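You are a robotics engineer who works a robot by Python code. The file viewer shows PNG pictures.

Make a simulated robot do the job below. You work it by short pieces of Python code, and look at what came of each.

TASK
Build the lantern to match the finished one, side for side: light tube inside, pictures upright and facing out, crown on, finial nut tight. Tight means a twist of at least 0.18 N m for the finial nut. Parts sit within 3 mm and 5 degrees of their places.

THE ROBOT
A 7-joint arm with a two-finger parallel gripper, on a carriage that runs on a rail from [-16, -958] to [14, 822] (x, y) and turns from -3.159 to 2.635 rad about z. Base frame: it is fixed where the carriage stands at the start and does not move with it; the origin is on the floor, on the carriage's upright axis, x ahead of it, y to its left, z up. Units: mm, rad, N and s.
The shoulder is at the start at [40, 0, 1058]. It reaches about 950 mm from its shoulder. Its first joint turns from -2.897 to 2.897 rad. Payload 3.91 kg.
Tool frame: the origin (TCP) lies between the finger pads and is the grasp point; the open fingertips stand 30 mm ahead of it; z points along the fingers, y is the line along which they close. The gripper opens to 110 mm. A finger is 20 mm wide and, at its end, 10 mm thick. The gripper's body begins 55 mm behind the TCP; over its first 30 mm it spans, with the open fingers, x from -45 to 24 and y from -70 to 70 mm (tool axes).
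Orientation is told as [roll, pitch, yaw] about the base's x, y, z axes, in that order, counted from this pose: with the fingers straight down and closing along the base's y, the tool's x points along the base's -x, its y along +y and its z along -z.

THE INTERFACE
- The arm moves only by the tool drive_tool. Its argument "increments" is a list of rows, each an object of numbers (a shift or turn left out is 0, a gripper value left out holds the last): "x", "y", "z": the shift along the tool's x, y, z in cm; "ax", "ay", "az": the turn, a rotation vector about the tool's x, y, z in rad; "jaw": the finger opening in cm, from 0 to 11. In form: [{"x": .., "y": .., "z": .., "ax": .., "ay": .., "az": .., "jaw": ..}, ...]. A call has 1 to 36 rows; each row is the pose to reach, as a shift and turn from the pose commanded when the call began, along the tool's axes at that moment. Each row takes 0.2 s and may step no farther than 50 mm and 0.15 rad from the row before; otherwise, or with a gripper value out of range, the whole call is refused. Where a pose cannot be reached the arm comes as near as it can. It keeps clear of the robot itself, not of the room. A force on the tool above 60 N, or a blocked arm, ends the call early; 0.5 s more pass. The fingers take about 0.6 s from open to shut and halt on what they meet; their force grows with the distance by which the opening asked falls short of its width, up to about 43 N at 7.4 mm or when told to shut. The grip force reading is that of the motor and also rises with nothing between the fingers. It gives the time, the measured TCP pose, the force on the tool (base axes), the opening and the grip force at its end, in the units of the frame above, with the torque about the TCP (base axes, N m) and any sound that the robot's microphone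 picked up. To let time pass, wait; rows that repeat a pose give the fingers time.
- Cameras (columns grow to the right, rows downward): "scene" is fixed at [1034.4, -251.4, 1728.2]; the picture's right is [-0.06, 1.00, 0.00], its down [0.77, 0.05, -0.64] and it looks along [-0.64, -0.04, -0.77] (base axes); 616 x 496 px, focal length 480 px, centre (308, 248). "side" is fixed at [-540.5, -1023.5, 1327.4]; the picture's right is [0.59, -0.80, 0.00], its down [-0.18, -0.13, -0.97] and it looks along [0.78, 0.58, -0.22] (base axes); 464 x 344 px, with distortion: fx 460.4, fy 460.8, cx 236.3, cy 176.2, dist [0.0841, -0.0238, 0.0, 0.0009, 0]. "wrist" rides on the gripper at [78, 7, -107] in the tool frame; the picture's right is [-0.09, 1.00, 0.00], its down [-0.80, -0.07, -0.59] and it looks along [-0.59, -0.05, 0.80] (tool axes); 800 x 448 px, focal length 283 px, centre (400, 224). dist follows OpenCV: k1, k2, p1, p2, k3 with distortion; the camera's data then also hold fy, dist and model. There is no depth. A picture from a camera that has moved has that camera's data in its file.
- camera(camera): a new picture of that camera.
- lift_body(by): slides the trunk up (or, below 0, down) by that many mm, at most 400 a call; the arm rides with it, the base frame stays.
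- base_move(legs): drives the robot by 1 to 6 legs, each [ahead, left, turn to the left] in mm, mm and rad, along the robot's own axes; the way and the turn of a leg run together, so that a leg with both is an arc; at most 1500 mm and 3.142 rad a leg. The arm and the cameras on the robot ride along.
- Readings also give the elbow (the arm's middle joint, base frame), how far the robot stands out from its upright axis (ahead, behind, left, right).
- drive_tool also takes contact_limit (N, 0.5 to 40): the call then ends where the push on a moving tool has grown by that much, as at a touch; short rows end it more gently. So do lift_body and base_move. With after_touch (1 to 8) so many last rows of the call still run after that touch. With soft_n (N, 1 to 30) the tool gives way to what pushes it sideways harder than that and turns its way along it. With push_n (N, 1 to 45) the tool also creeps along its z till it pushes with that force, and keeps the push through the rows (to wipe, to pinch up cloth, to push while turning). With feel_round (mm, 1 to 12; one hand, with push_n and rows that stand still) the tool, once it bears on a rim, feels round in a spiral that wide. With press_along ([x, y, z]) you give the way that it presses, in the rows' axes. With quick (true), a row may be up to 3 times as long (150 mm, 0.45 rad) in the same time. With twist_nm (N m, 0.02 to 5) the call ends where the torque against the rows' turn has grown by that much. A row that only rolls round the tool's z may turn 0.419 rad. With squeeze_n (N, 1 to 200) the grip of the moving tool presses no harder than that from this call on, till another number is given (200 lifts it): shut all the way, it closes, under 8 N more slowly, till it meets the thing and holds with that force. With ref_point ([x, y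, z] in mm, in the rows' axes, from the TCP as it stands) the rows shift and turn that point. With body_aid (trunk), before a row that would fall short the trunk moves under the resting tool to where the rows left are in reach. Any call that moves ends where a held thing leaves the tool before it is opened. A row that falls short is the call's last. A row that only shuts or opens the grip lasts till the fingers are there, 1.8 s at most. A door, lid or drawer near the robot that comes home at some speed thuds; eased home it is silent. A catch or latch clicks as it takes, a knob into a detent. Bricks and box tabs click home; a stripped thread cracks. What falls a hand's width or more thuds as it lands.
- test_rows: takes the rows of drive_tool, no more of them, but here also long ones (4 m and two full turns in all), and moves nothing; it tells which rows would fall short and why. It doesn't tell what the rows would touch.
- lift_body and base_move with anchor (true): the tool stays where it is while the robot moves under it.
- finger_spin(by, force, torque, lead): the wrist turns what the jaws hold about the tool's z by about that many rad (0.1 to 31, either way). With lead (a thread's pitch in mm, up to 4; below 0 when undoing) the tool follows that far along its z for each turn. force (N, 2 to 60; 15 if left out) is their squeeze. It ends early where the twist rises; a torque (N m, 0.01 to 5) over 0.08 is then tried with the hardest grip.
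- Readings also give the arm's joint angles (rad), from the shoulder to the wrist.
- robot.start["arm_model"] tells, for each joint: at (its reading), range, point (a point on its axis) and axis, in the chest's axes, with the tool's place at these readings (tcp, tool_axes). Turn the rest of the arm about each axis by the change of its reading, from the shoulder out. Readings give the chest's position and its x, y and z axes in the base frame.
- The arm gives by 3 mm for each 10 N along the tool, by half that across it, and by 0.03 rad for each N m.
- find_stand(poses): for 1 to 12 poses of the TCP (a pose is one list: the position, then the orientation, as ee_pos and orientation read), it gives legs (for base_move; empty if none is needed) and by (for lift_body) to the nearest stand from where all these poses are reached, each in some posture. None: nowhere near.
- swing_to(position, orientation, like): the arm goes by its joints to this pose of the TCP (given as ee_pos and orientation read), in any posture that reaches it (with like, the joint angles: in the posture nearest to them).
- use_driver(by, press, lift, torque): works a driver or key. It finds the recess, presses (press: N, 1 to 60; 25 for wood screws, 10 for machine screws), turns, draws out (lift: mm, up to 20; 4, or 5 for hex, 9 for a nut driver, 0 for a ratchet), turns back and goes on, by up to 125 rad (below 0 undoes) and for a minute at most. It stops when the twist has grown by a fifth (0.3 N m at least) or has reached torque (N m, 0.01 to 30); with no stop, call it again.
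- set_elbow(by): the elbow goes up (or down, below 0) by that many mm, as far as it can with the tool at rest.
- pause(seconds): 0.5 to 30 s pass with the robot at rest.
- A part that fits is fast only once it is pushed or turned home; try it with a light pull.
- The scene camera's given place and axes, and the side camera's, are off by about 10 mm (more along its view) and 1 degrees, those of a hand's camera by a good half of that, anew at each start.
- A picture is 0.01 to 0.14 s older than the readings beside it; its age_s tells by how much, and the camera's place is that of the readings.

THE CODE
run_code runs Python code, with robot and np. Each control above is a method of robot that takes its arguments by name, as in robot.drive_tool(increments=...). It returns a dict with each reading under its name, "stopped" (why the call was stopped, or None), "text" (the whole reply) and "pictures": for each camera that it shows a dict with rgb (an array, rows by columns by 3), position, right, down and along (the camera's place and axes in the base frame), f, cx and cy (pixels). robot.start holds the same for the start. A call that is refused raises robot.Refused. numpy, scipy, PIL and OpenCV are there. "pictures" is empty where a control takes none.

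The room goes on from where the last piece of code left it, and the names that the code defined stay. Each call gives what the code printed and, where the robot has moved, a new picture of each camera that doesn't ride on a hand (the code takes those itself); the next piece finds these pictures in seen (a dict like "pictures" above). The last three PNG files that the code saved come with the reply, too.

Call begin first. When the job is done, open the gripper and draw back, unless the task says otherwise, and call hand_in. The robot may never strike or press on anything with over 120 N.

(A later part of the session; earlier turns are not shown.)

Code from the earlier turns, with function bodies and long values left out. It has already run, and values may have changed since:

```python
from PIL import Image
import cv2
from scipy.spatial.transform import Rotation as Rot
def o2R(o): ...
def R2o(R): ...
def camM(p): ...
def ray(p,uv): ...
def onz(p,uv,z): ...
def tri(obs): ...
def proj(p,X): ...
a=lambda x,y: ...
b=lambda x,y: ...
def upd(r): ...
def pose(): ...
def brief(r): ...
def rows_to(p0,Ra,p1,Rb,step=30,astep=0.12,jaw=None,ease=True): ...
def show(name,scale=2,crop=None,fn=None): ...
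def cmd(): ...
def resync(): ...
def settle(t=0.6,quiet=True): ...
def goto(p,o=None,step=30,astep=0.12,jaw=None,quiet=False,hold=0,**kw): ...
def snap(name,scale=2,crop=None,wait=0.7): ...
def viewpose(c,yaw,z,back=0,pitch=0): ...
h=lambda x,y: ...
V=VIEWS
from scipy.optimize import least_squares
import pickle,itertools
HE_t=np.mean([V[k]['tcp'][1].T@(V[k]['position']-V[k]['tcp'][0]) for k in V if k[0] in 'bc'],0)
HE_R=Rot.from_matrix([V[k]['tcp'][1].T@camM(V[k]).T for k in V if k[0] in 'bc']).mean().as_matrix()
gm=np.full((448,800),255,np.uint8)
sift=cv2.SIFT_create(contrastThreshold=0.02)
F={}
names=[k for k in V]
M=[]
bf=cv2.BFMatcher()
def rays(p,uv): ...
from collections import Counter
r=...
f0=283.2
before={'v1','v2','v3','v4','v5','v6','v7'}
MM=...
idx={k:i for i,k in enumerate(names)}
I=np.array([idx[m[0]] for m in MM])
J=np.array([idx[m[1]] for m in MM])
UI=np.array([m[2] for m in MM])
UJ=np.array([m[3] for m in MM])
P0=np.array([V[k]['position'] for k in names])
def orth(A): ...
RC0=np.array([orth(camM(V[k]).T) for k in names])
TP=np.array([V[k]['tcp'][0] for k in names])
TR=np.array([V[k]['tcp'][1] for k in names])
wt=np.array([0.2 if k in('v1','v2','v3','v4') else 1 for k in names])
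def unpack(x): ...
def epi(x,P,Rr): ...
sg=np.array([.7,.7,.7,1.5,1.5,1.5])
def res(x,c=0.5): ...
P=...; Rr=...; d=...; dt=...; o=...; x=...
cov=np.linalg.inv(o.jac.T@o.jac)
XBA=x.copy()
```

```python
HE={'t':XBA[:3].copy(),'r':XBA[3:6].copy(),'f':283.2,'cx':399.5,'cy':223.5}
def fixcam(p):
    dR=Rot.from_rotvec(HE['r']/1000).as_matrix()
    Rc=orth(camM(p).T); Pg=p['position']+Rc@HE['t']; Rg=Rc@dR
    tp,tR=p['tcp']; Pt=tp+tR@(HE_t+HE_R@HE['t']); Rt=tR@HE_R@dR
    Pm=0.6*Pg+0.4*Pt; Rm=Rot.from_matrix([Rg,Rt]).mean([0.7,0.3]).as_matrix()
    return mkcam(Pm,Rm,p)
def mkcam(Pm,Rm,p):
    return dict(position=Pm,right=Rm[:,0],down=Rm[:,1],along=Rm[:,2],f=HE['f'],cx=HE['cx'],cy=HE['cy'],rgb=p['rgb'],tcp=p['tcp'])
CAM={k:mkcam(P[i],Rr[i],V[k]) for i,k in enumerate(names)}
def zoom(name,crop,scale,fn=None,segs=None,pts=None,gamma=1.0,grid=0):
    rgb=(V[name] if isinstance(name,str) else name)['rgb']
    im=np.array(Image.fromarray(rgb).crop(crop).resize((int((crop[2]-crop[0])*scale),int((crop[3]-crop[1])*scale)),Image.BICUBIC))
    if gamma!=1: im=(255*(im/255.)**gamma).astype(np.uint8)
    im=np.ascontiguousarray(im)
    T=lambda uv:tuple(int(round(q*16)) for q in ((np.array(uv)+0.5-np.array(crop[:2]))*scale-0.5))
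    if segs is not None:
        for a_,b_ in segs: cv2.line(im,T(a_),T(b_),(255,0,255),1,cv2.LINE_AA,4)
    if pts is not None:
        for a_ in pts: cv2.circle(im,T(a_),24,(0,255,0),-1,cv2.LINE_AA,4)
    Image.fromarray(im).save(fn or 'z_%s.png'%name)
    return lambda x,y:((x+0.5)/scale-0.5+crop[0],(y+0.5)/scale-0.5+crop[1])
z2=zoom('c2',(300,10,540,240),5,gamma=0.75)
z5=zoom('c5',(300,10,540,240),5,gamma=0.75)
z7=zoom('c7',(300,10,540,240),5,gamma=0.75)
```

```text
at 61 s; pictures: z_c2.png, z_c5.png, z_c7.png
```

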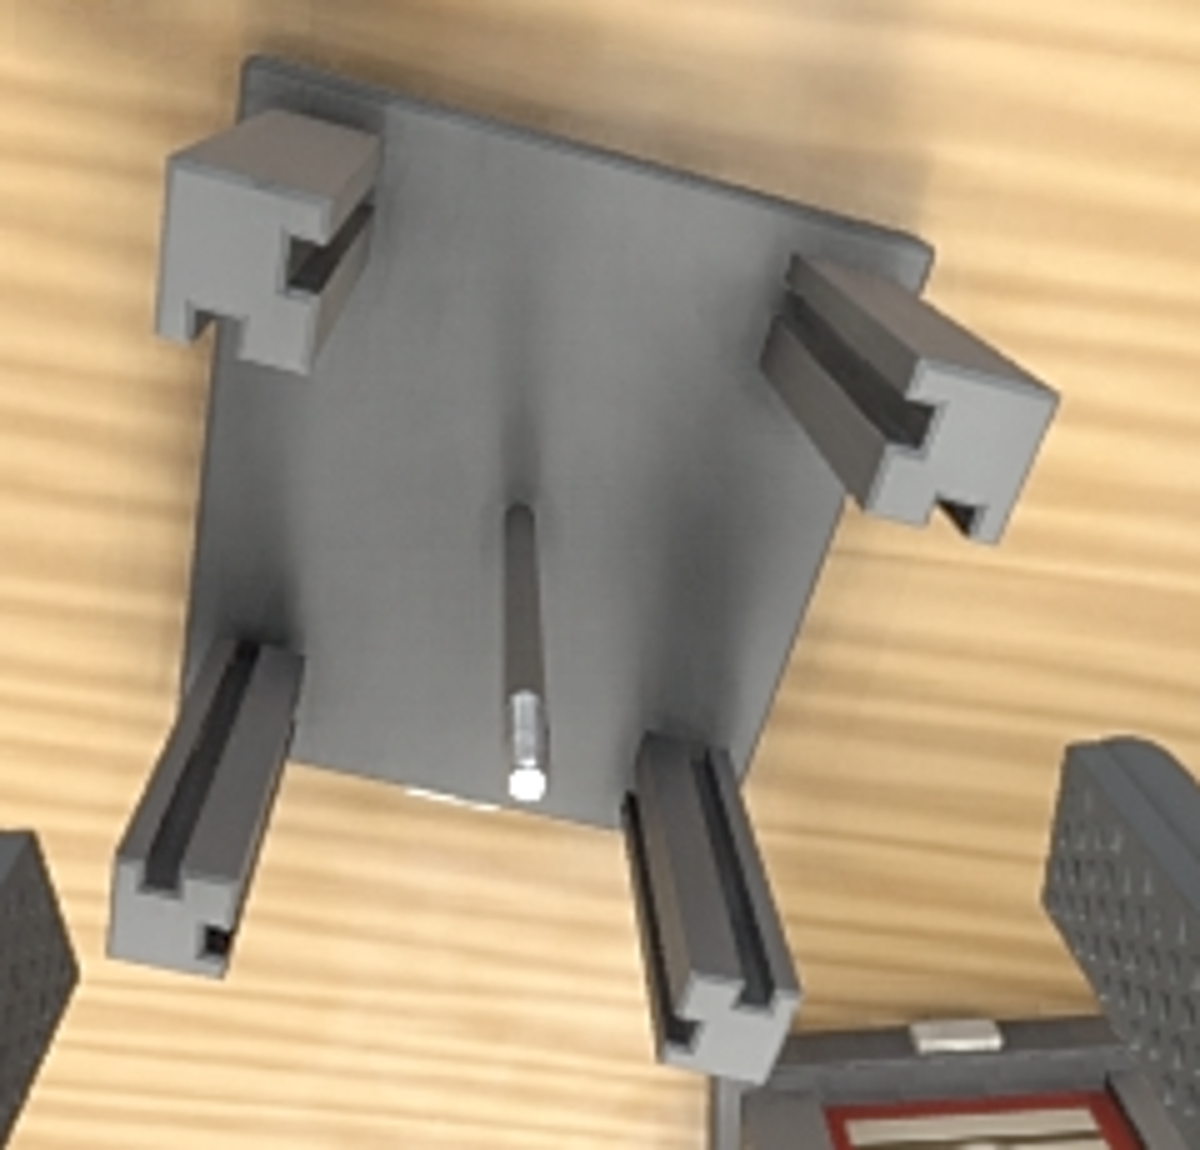

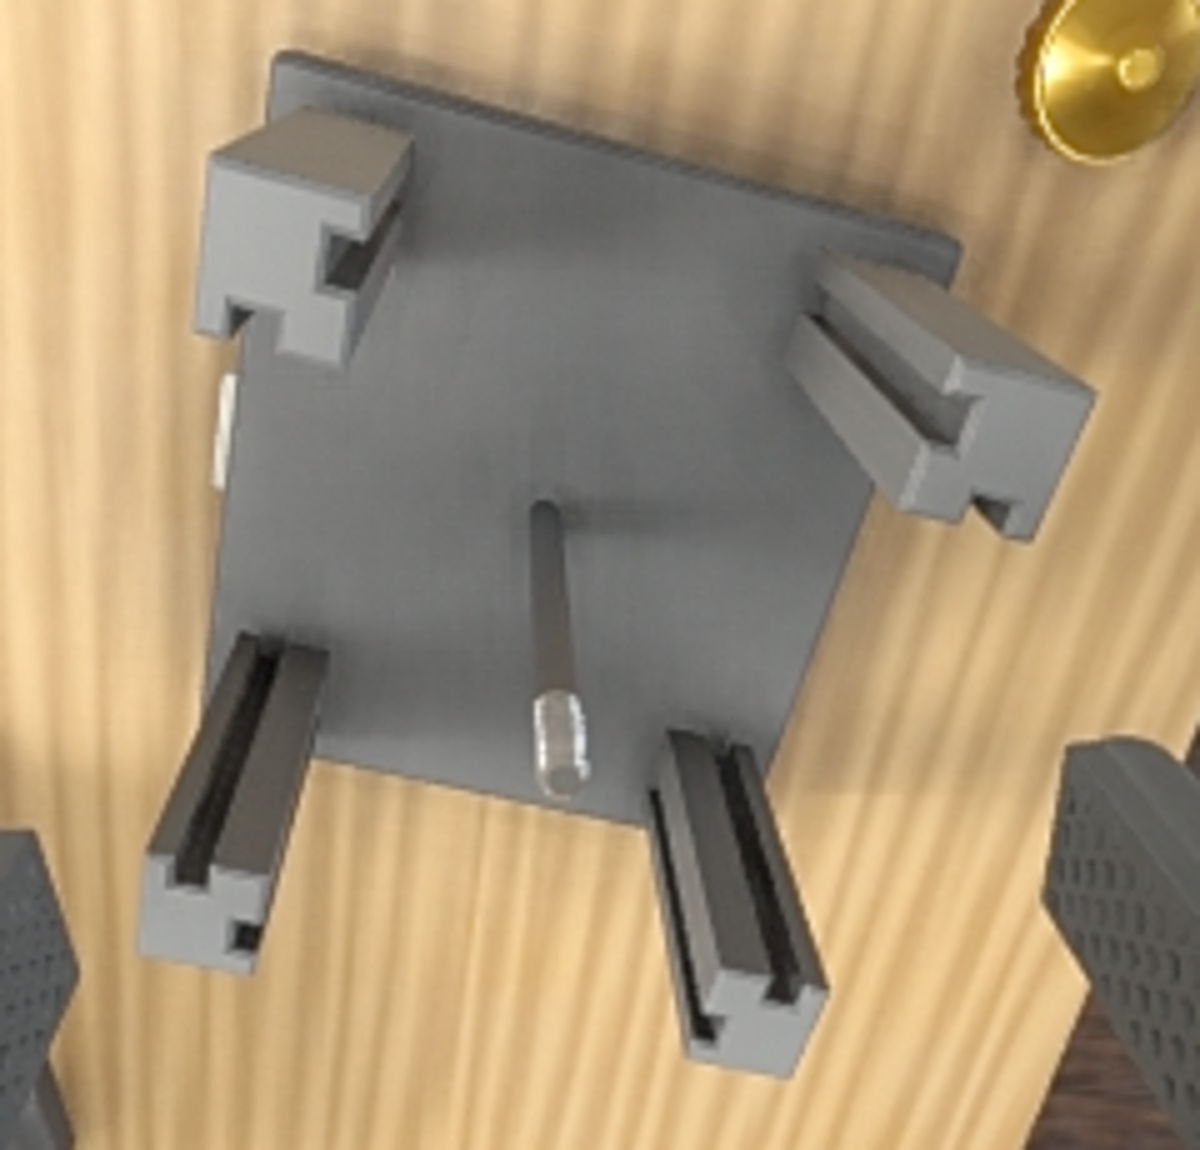

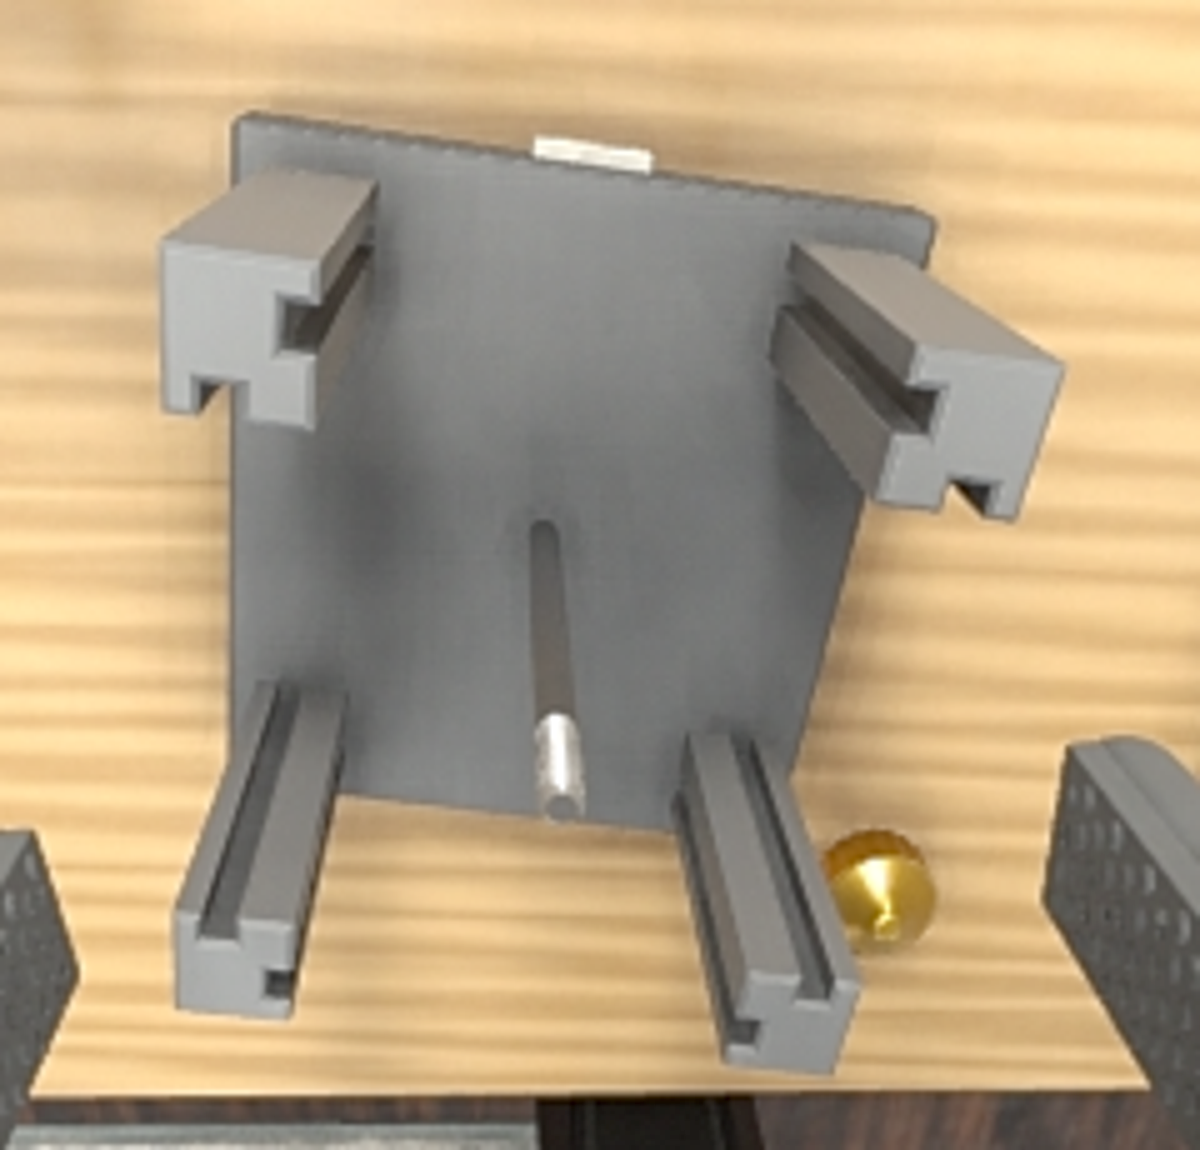

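```python
c2,c5,c7=CAM['c2'],CAM['c5'],CAM['c7']
oc={}
oc['--']=tri([(c2,z2(167,158)),(c5,z5(1097,394)),(c7,z7(836,1075))])
oc['-+']=tri([(c2,z2(1059,396)),(c5,z5(792,1080)),(c7,z7(175,1008))])
oc['+-']=tri([(c2,z2(108,956)),(c5,z5(209,154)),(c7,z7(1064,364))])
oc['++']=tri([(c2,z2(763,1085)),(c5,z5(139,952)),(c7,z7(161,240))])
for k in oc: print(k,*oc[k])
rt=tri([(c2,z2(527,782)),(c5,z5(563,780)),(c7,z7(562,803))]);print('rod top',*rt)
rf=tri([(c2,z2(519,519)),(c5,z5(545,515)),(c7,z7(543,535))]);print('rod foot',*rf)
print('post foot',*tri([(c2,z2(304,657)),(c7,z7(770,356))]),*tri([(c2,z2(760,366)),(c5,z5(668,731)),(c7,z7(347,692))]))
cen=np.mean([oc[k][0] for k in oc],0)
ex=(oc['++'][0]+oc['+-'][0]-oc['-+'][0]-oc['--'][0])/2; ey=(oc['++'][0]-oc['+-'][0]+oc['-+'][0]-oc['--'][0])/2
yaw=(np.arctan2(ex[1],ex[0])+np.arctan2(-ey[0],ey[1]))/2
print(cen,ex,ey,yaw)
Rz=lambda a:Rot.from_euler('z',a).as_matrix()
loc=lambda X:Rz(yaw).T@(X-np.r_[cen[:2],0])
for uv in [(167,158),(329,204),(323,243),(287,233),(280,291),(317,298),(305,374),(238,357),(245,316),(191,303),(187,341),(156,333)]: print(uv,loc(onz(c2,z2(*uv),cen[2])))
for uv in [(245,68),(933,255)]: print('plate',loc(onz(c2,z2(*uv),rf[0][2])))
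```

```text
-- [343.55  28.14 969.38] [0.31 0.45 0.37]
-+ [358.86 130.02 968.97] [0.24 0.14 0.1 ]
+- [445.18  12.84 968.46] [0.18 0.34 0.19]
++ [460.57 114.31 969.21] [0.17 0.19 0.03]
rod top [402.06  71.47 990.18] [0.16 0.22 0.11]
rod foot [401.93  71.45 880.64] [0.06 0.13 0.09]
post foot [430.6   32.35 881.14] [0.01 0.01] [373.44 110.34 881.83] [0.22 0.34 0.17]
[402.04  71.33 969.  ] [101.67 -15.5   -0.34] [ 15.35 101.67   0.17] -0.15058045630784073
(167, 158) [-51.61 -51.5  969.  ]
(329, 204) [-51.35 -34.1  969.  ]
(323, 243) [-47.58 -34.18 969.  ]
(287, 233) [-47.63 -38.15 969.  ]
(280, 291) [-41.89 -38.14 969.  ]
(317, 298) [-42.13 -34.02 969.  ]
(305, 374) [-34.13 -34.2  969.  ]
(238, 357) [-34.16 -41.91 969.  ]
(245, 316) [-38.52 -41.64 969.  ]
(191, 303) [-38.46 -47.68 969.  ]
(187, 341) [-34.5  -47.75 969.  ]
(156, 333) [-34.53 -51.24 969.  ]
plate [-55.93 -56.58 880.64]
plate [-56.36  56.61 880.64]
at 61 s; pictures: none, as the robot has not moved
```

```python
BASE=dict(c=np.array([402.04,71.38]),yaw=-0.1506)
goto([404,40,1070],[0,0,1.57],quiet=True)
goto([505,-215,1020],[0,0,1.57],quiet=True); snap('t0')
goto([585,-275,1020],[0,0,1.57],quiet=True); snap('t1')
goto([585,-270,1020],[0,0,0],quiet=True); snap('t2')
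goto([505,-215,1010],[0,0,0],quiet=True); snap('t3')
goto([505,-260,1020],[0,0,-1.57],quiet=True); snap('t4')
show('t0');show('t1');show('t2')
```

```text
t0 tcp [ 504.9 -215.  1020.6] ori [-0.001, 0.001, 1.573] err [-0.1  0.   0.6] [-1. -1.  3.]
t1 tcp [ 584.5 -277.1 1018.3] ori [-0.001, 0.001, 1.573] err [-0.5 -2.1 -1.7] [-1. -1.  3.]
t2 tcp [ 585.9 -270.5 1020.3] ori [0.002, -0.001, 0.003] err [ 0.9 -0.5  0.3] [ 2. -1.  3.]
t3 tcp [ 505.5 -215.4 1010.1] ori [0.002, -0.001, 0.003] err [ 0.5 -0.4  0.1] [ 2. -1.  3.]
t4 tcp [ 504.3 -260.1 1019.3] ori [0.002, 0.001, -1.567] err [-0.7 -0.1 -0.7] [ 1. -2.  3.]
at 81 s; pictures: scene, side, t0.png, t1.png, t2.png
```

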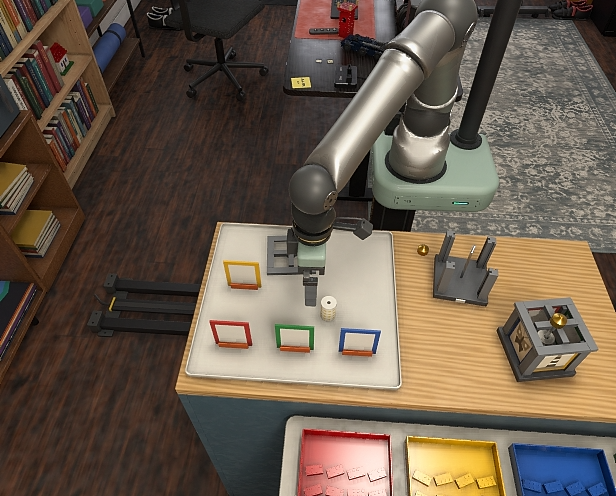

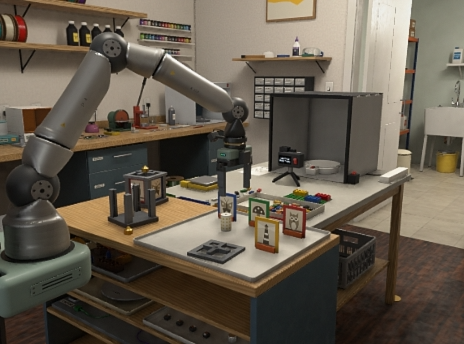

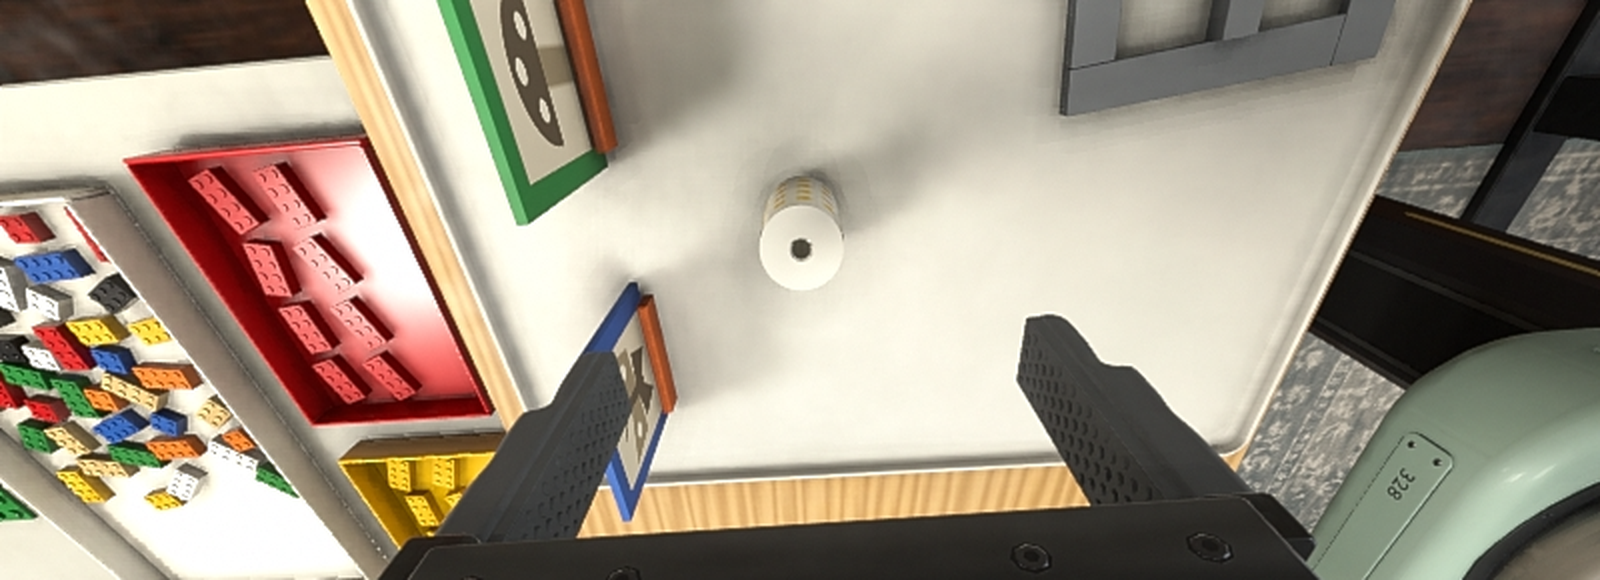

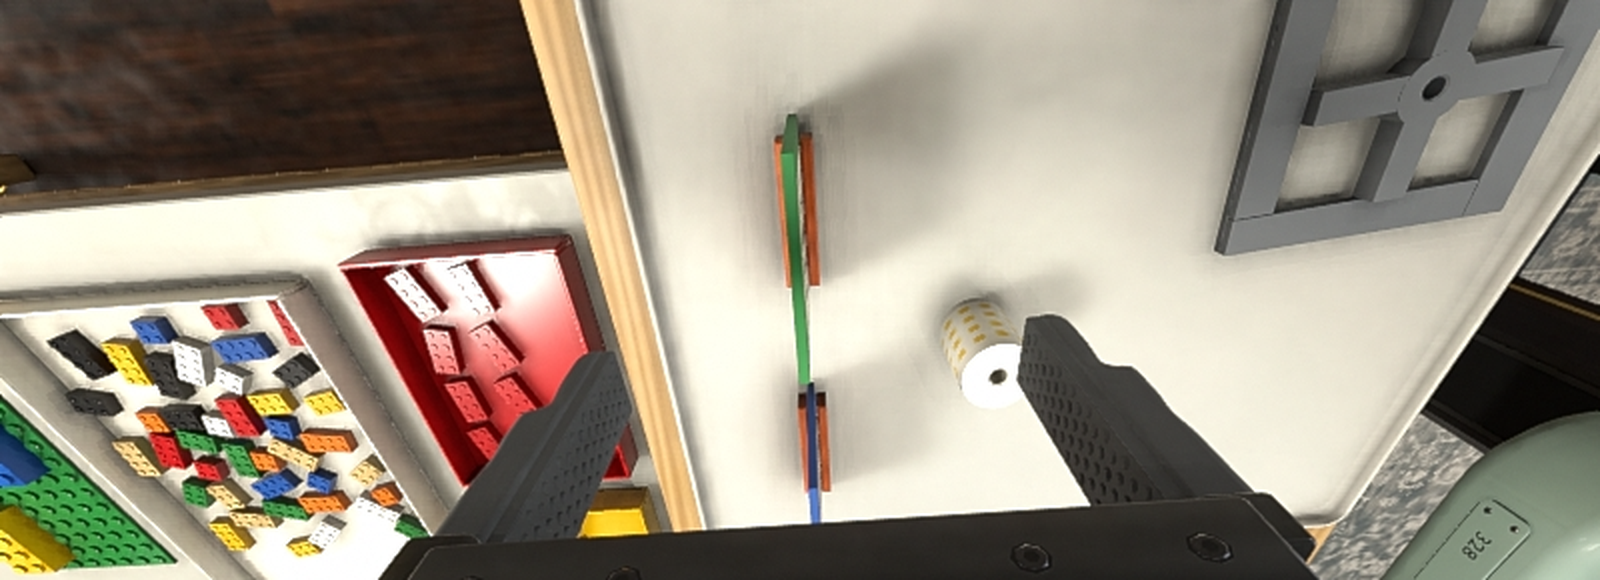

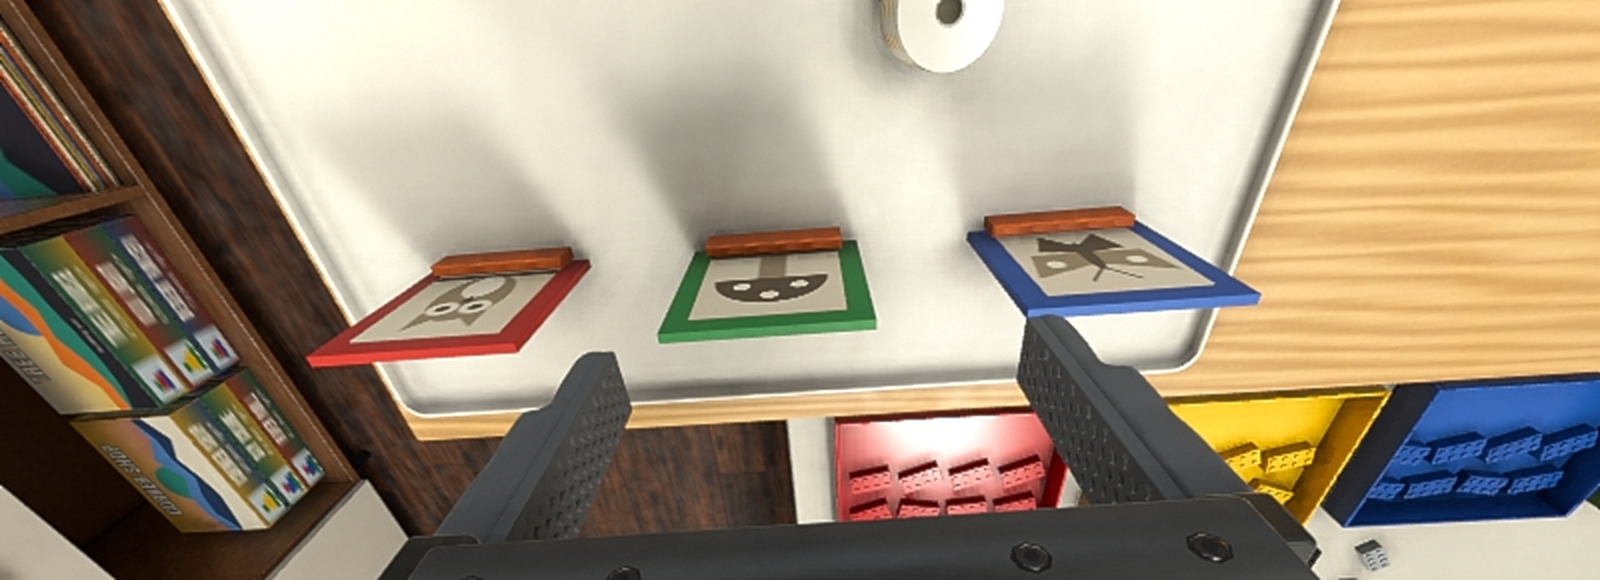

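```python
for k in ['t0','t1','t2','t3','t4']: CAM[k]=fixcam(V[k])
zt2=zoom('t2',(140,90,650,200),3.6)
zt1=zoom('t1',(340,40,560,270),5)
show('t3');show('t4')
Image.fromarray(np.vstack([np.array(Image.open('t3.png')),np.array(Image.open('t4.png'))])).save('t34.png')
```

```text
at 81 s; pictures: t3.png, t4.png, t34.png
```

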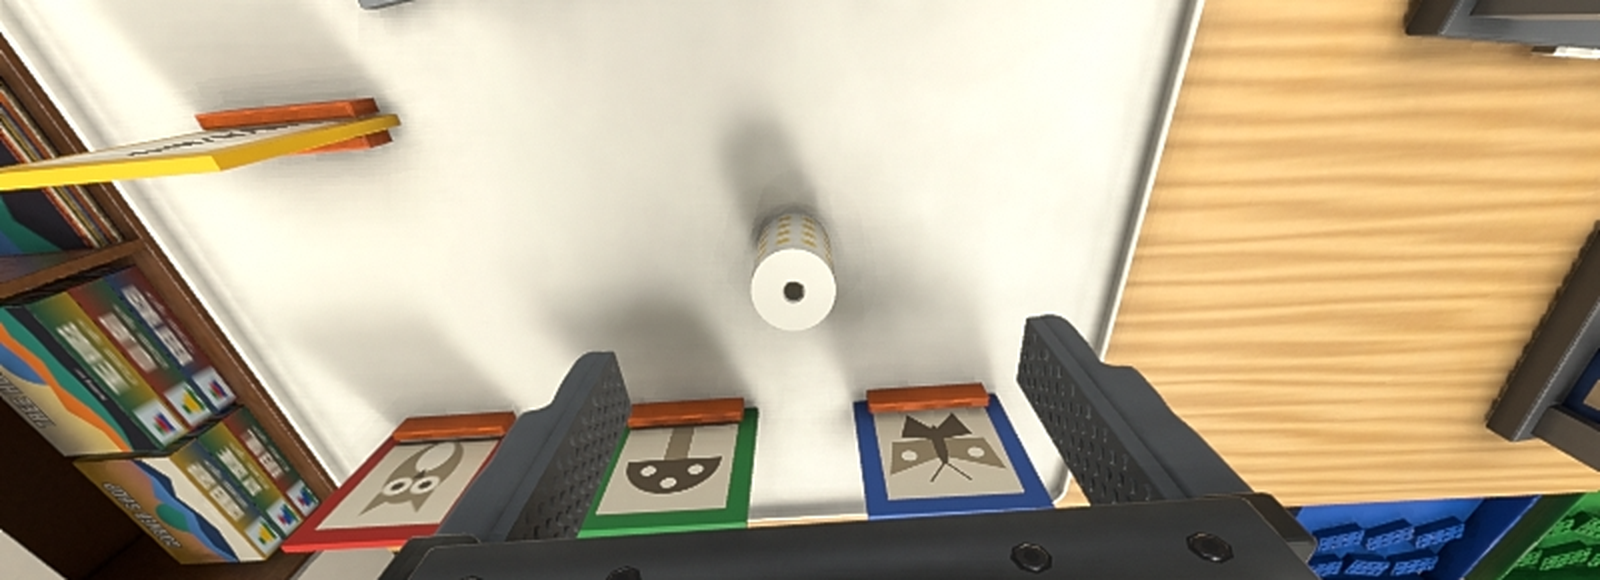

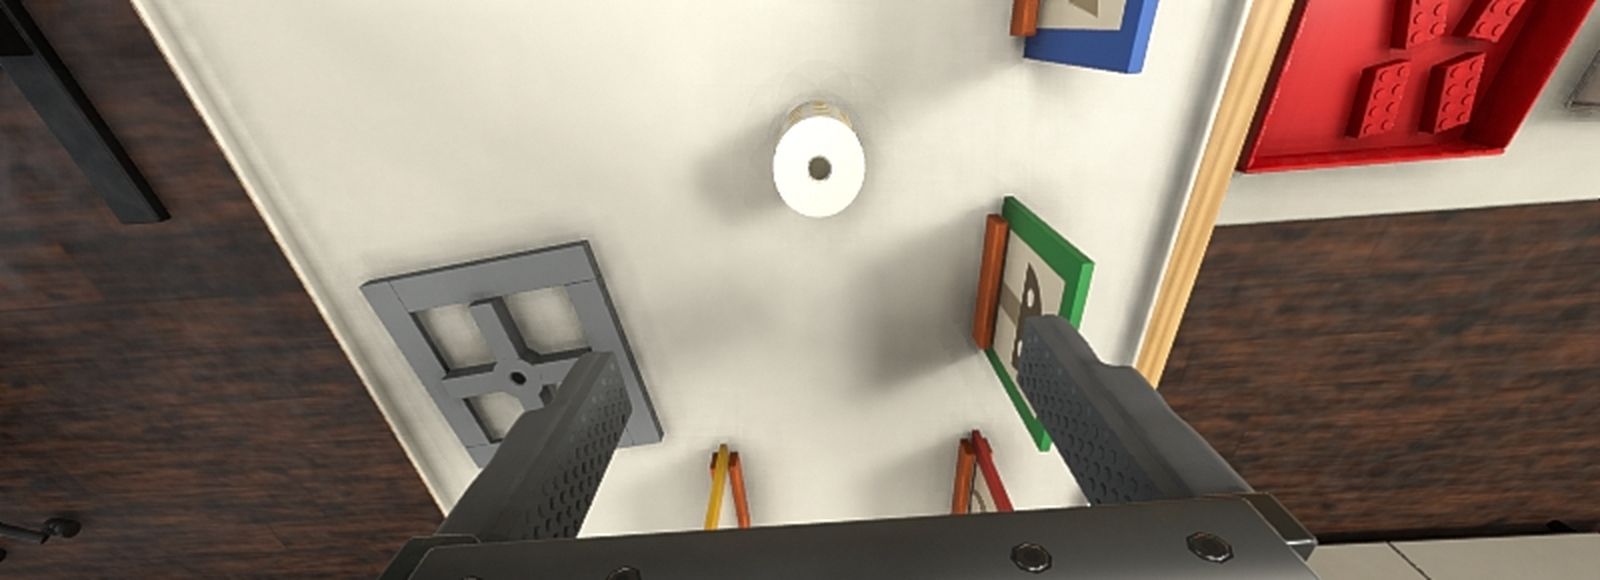

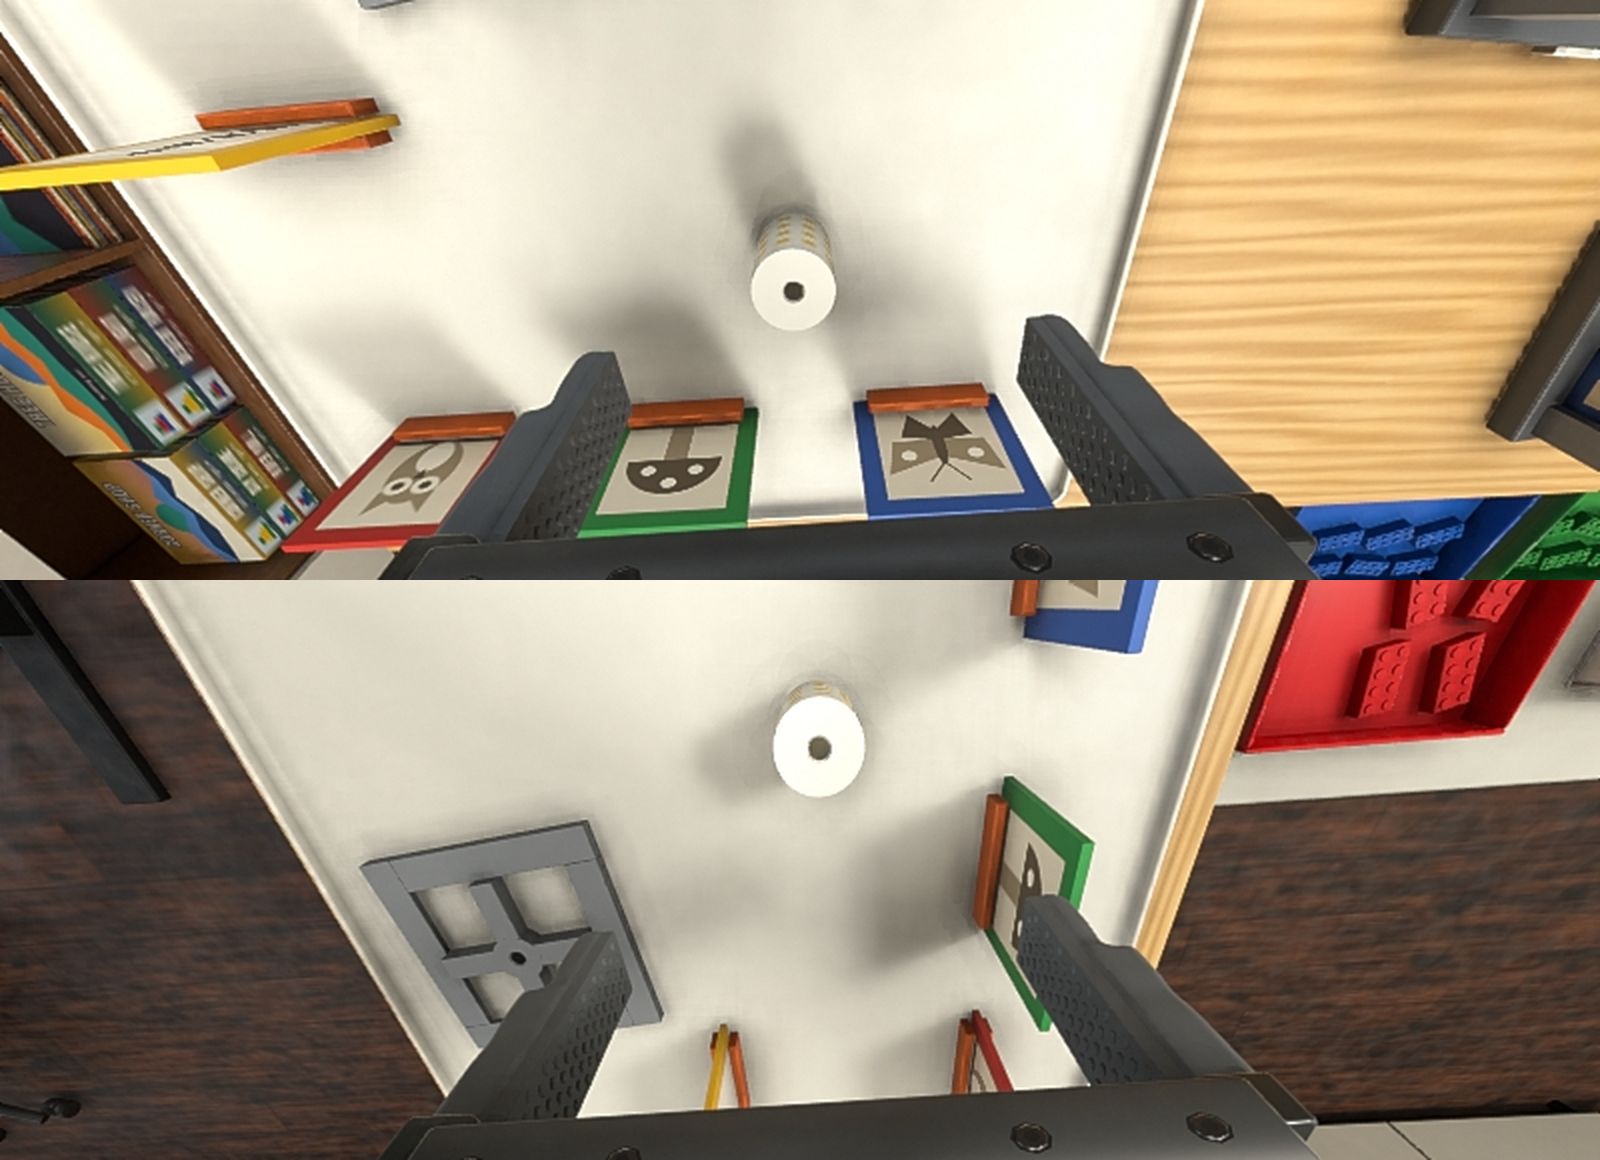

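```python
h=lambda x,y:(x/2-0.25,y/2-0.25)
tt=tri([(CAM['t0'],h(801,248)),(CAM['t1'],h(998,376)),(CAM['t2'],h(950,9)),(CAM['t3'],h(793.5,291)),(CAM['t4'],h(819,167.5))]);print('tube top',*tt)
zt=tt[0][2]
print('dia',np.linalg.norm(onz(CAM['t3'],h(751.5,290),zt)-onz(CAM['t3'],h(835.5,290),zt)),np.linalg.norm(onz(CAM['t4'],h(773,167),zt)-onz(CAM['t4'],h(865,167),zt)),'hole',np.linalg.norm(onz(CAM['t4'],h(808,167),zt)-onz(CAM['t4'],h(830.5,167),zt)))
print('g top +y',*tri([(CAM['t2'],h(876,319)),(CAM['t0'],h(529,222)),(CAM['t4'],h(1084,264)),(CAM['t1'],h(808,382))]))
print('g top -y',*tri([(CAM['t2'],h(659,335)),(CAM['t4'],h(1039,450)),(CAM['t1'],h(793,152))]))
print('g bot +y',*tri([(CAM['t2'],h(857,240)),(CAM['t0'],h(608,165)),(CAM['t4'],h(1003,199))]))
print('crown hole',*tri([(CAM['t1'],h(1435,87)),(CAM['t4'],h(518,378)),(CAM['c4'],h(68,165)),(CAM['v7'],h(138,320))]))
zt2=zoom('t2',(140,90,650,200),3.6)
zt1=zoom('t1',(340,40,560,270),5)
zoom('t1',(590,0,800,140),6,fn='cr.png');
```

```text
tube top [ 508.55 -223.51  914.73] [0.13 0.66 0.33 0.42 0.27]
dia 31.741676682646006 32.18696966388852 hole 7.87180906862537
g top +y [ 589.21 -250.78  954.05] [0.31 0.25 0.48 0.27]
g top -y [ 587.85 -325.01  953.88] [0.71 0.11 0.63]
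g bot +y [ 588.   -250.86  870.88] [0.46 0.37 0.1 ]
crown hole [ 349.31 -314.    879.87] [0.27 0.37 0.3  0.18]
at 81 s; pictures: z_t2.png, z_t1.png, cr.png
```

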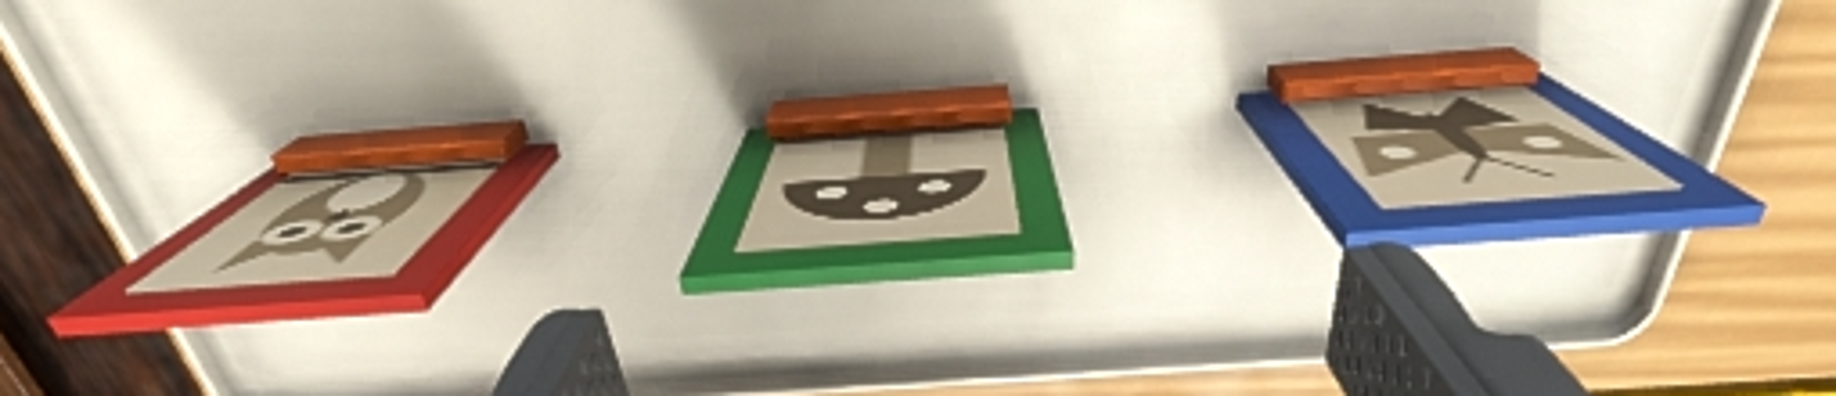

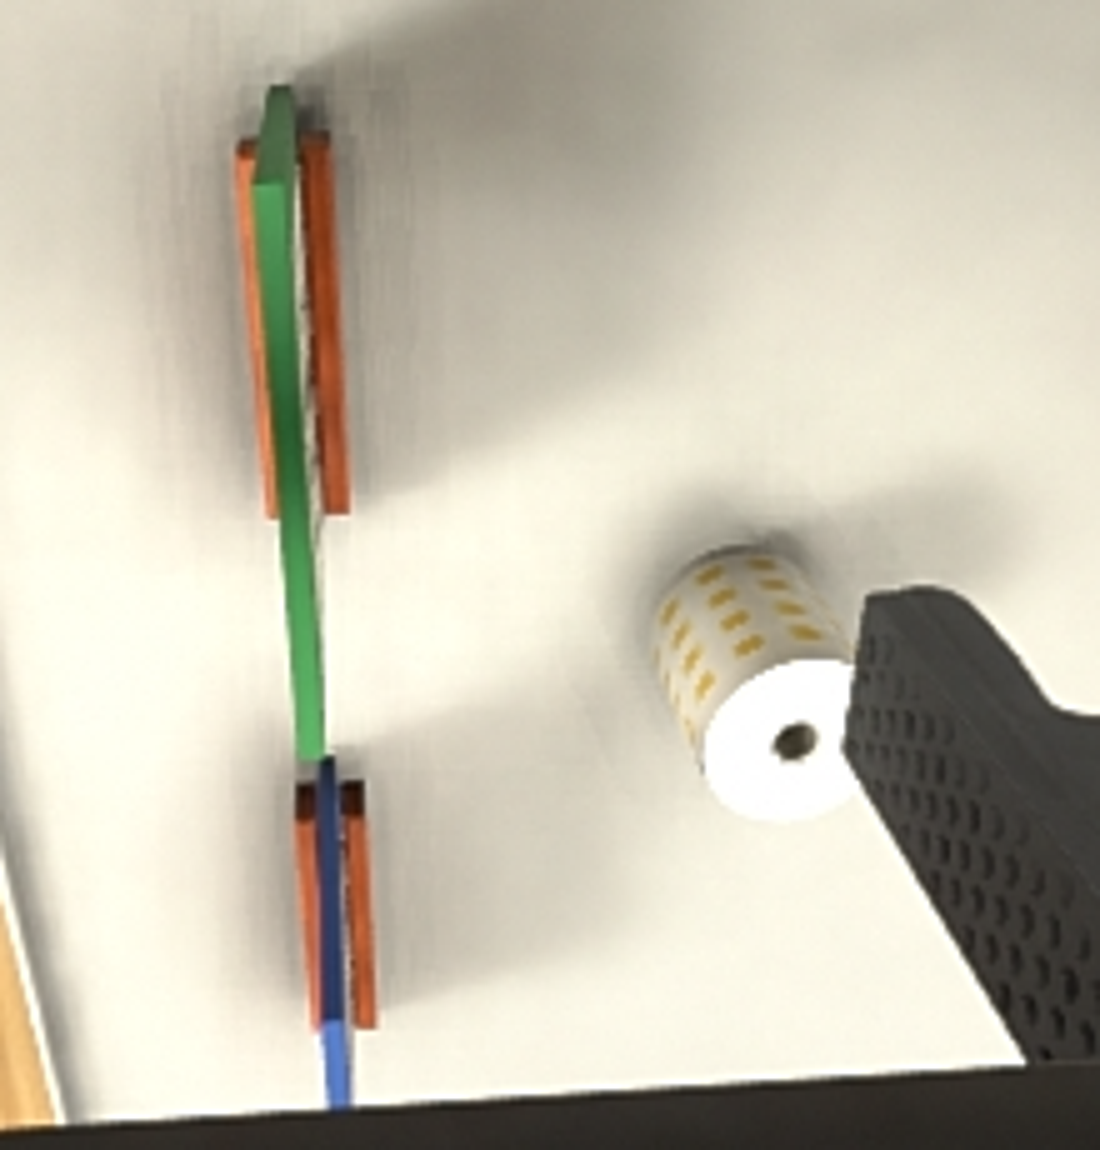

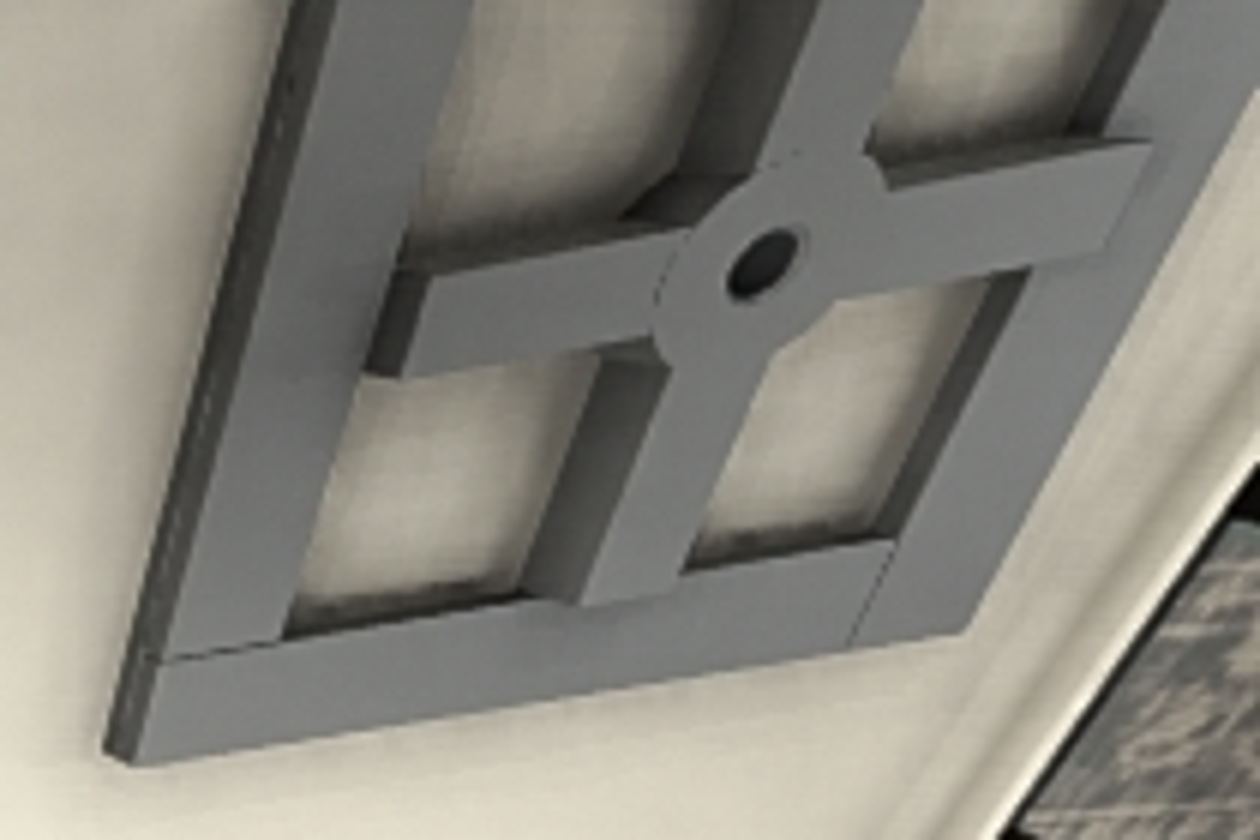

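```python
def toolcam(p):
    Rm=HE_R@Rot.from_rotvec(HE['r']/1000).as_matrix()
    return mkcam(HE_t+HE_R@HE['t'],Rm,p)
TUBE=np.array([508.5,-223.5,914.7])
goto([TUBE[0],TUBE[1],1000],[0,0,BASE['yaw']],jaw=60,quiet=True)
goto([TUBE[0],TUBE[1],965],quiet=True)
p=snap('t5'); CAM['t5']=fixcam(p)
tc=toolcam(p); g=p['gap']/2
pts=proj(tc,np.array([[sx*10,sy*g,30] for sx in(-1,1) for sy in(-1,1)]))
ang=np.linspace(0,2*np.pi,25)
circ=lambda c,r:np.c_[c[0]+r*np.cos(ang),c[1]+r*np.sin(ang),np.full(25,c[2])]
def poly(uv): return list(zip(uv[:-1],uv[1:]))
zoom('t5',(280,100,540,270),6,pts=pts,segs=poly(proj(CAM['t5'],circ(TUBE,16)))+poly(proj(CAM['t5'],circ(TUBE,4))));
```

```text
t5 tcp [ 508.5 -224.2  965.7] ori [0.002, 0.0, -0.152] err [ 0.  -0.7  0.7] [ 1.98 -0.3  -1.4 ]
at 86 s; pictures: scene, side, t5.png, z_t5.png
```

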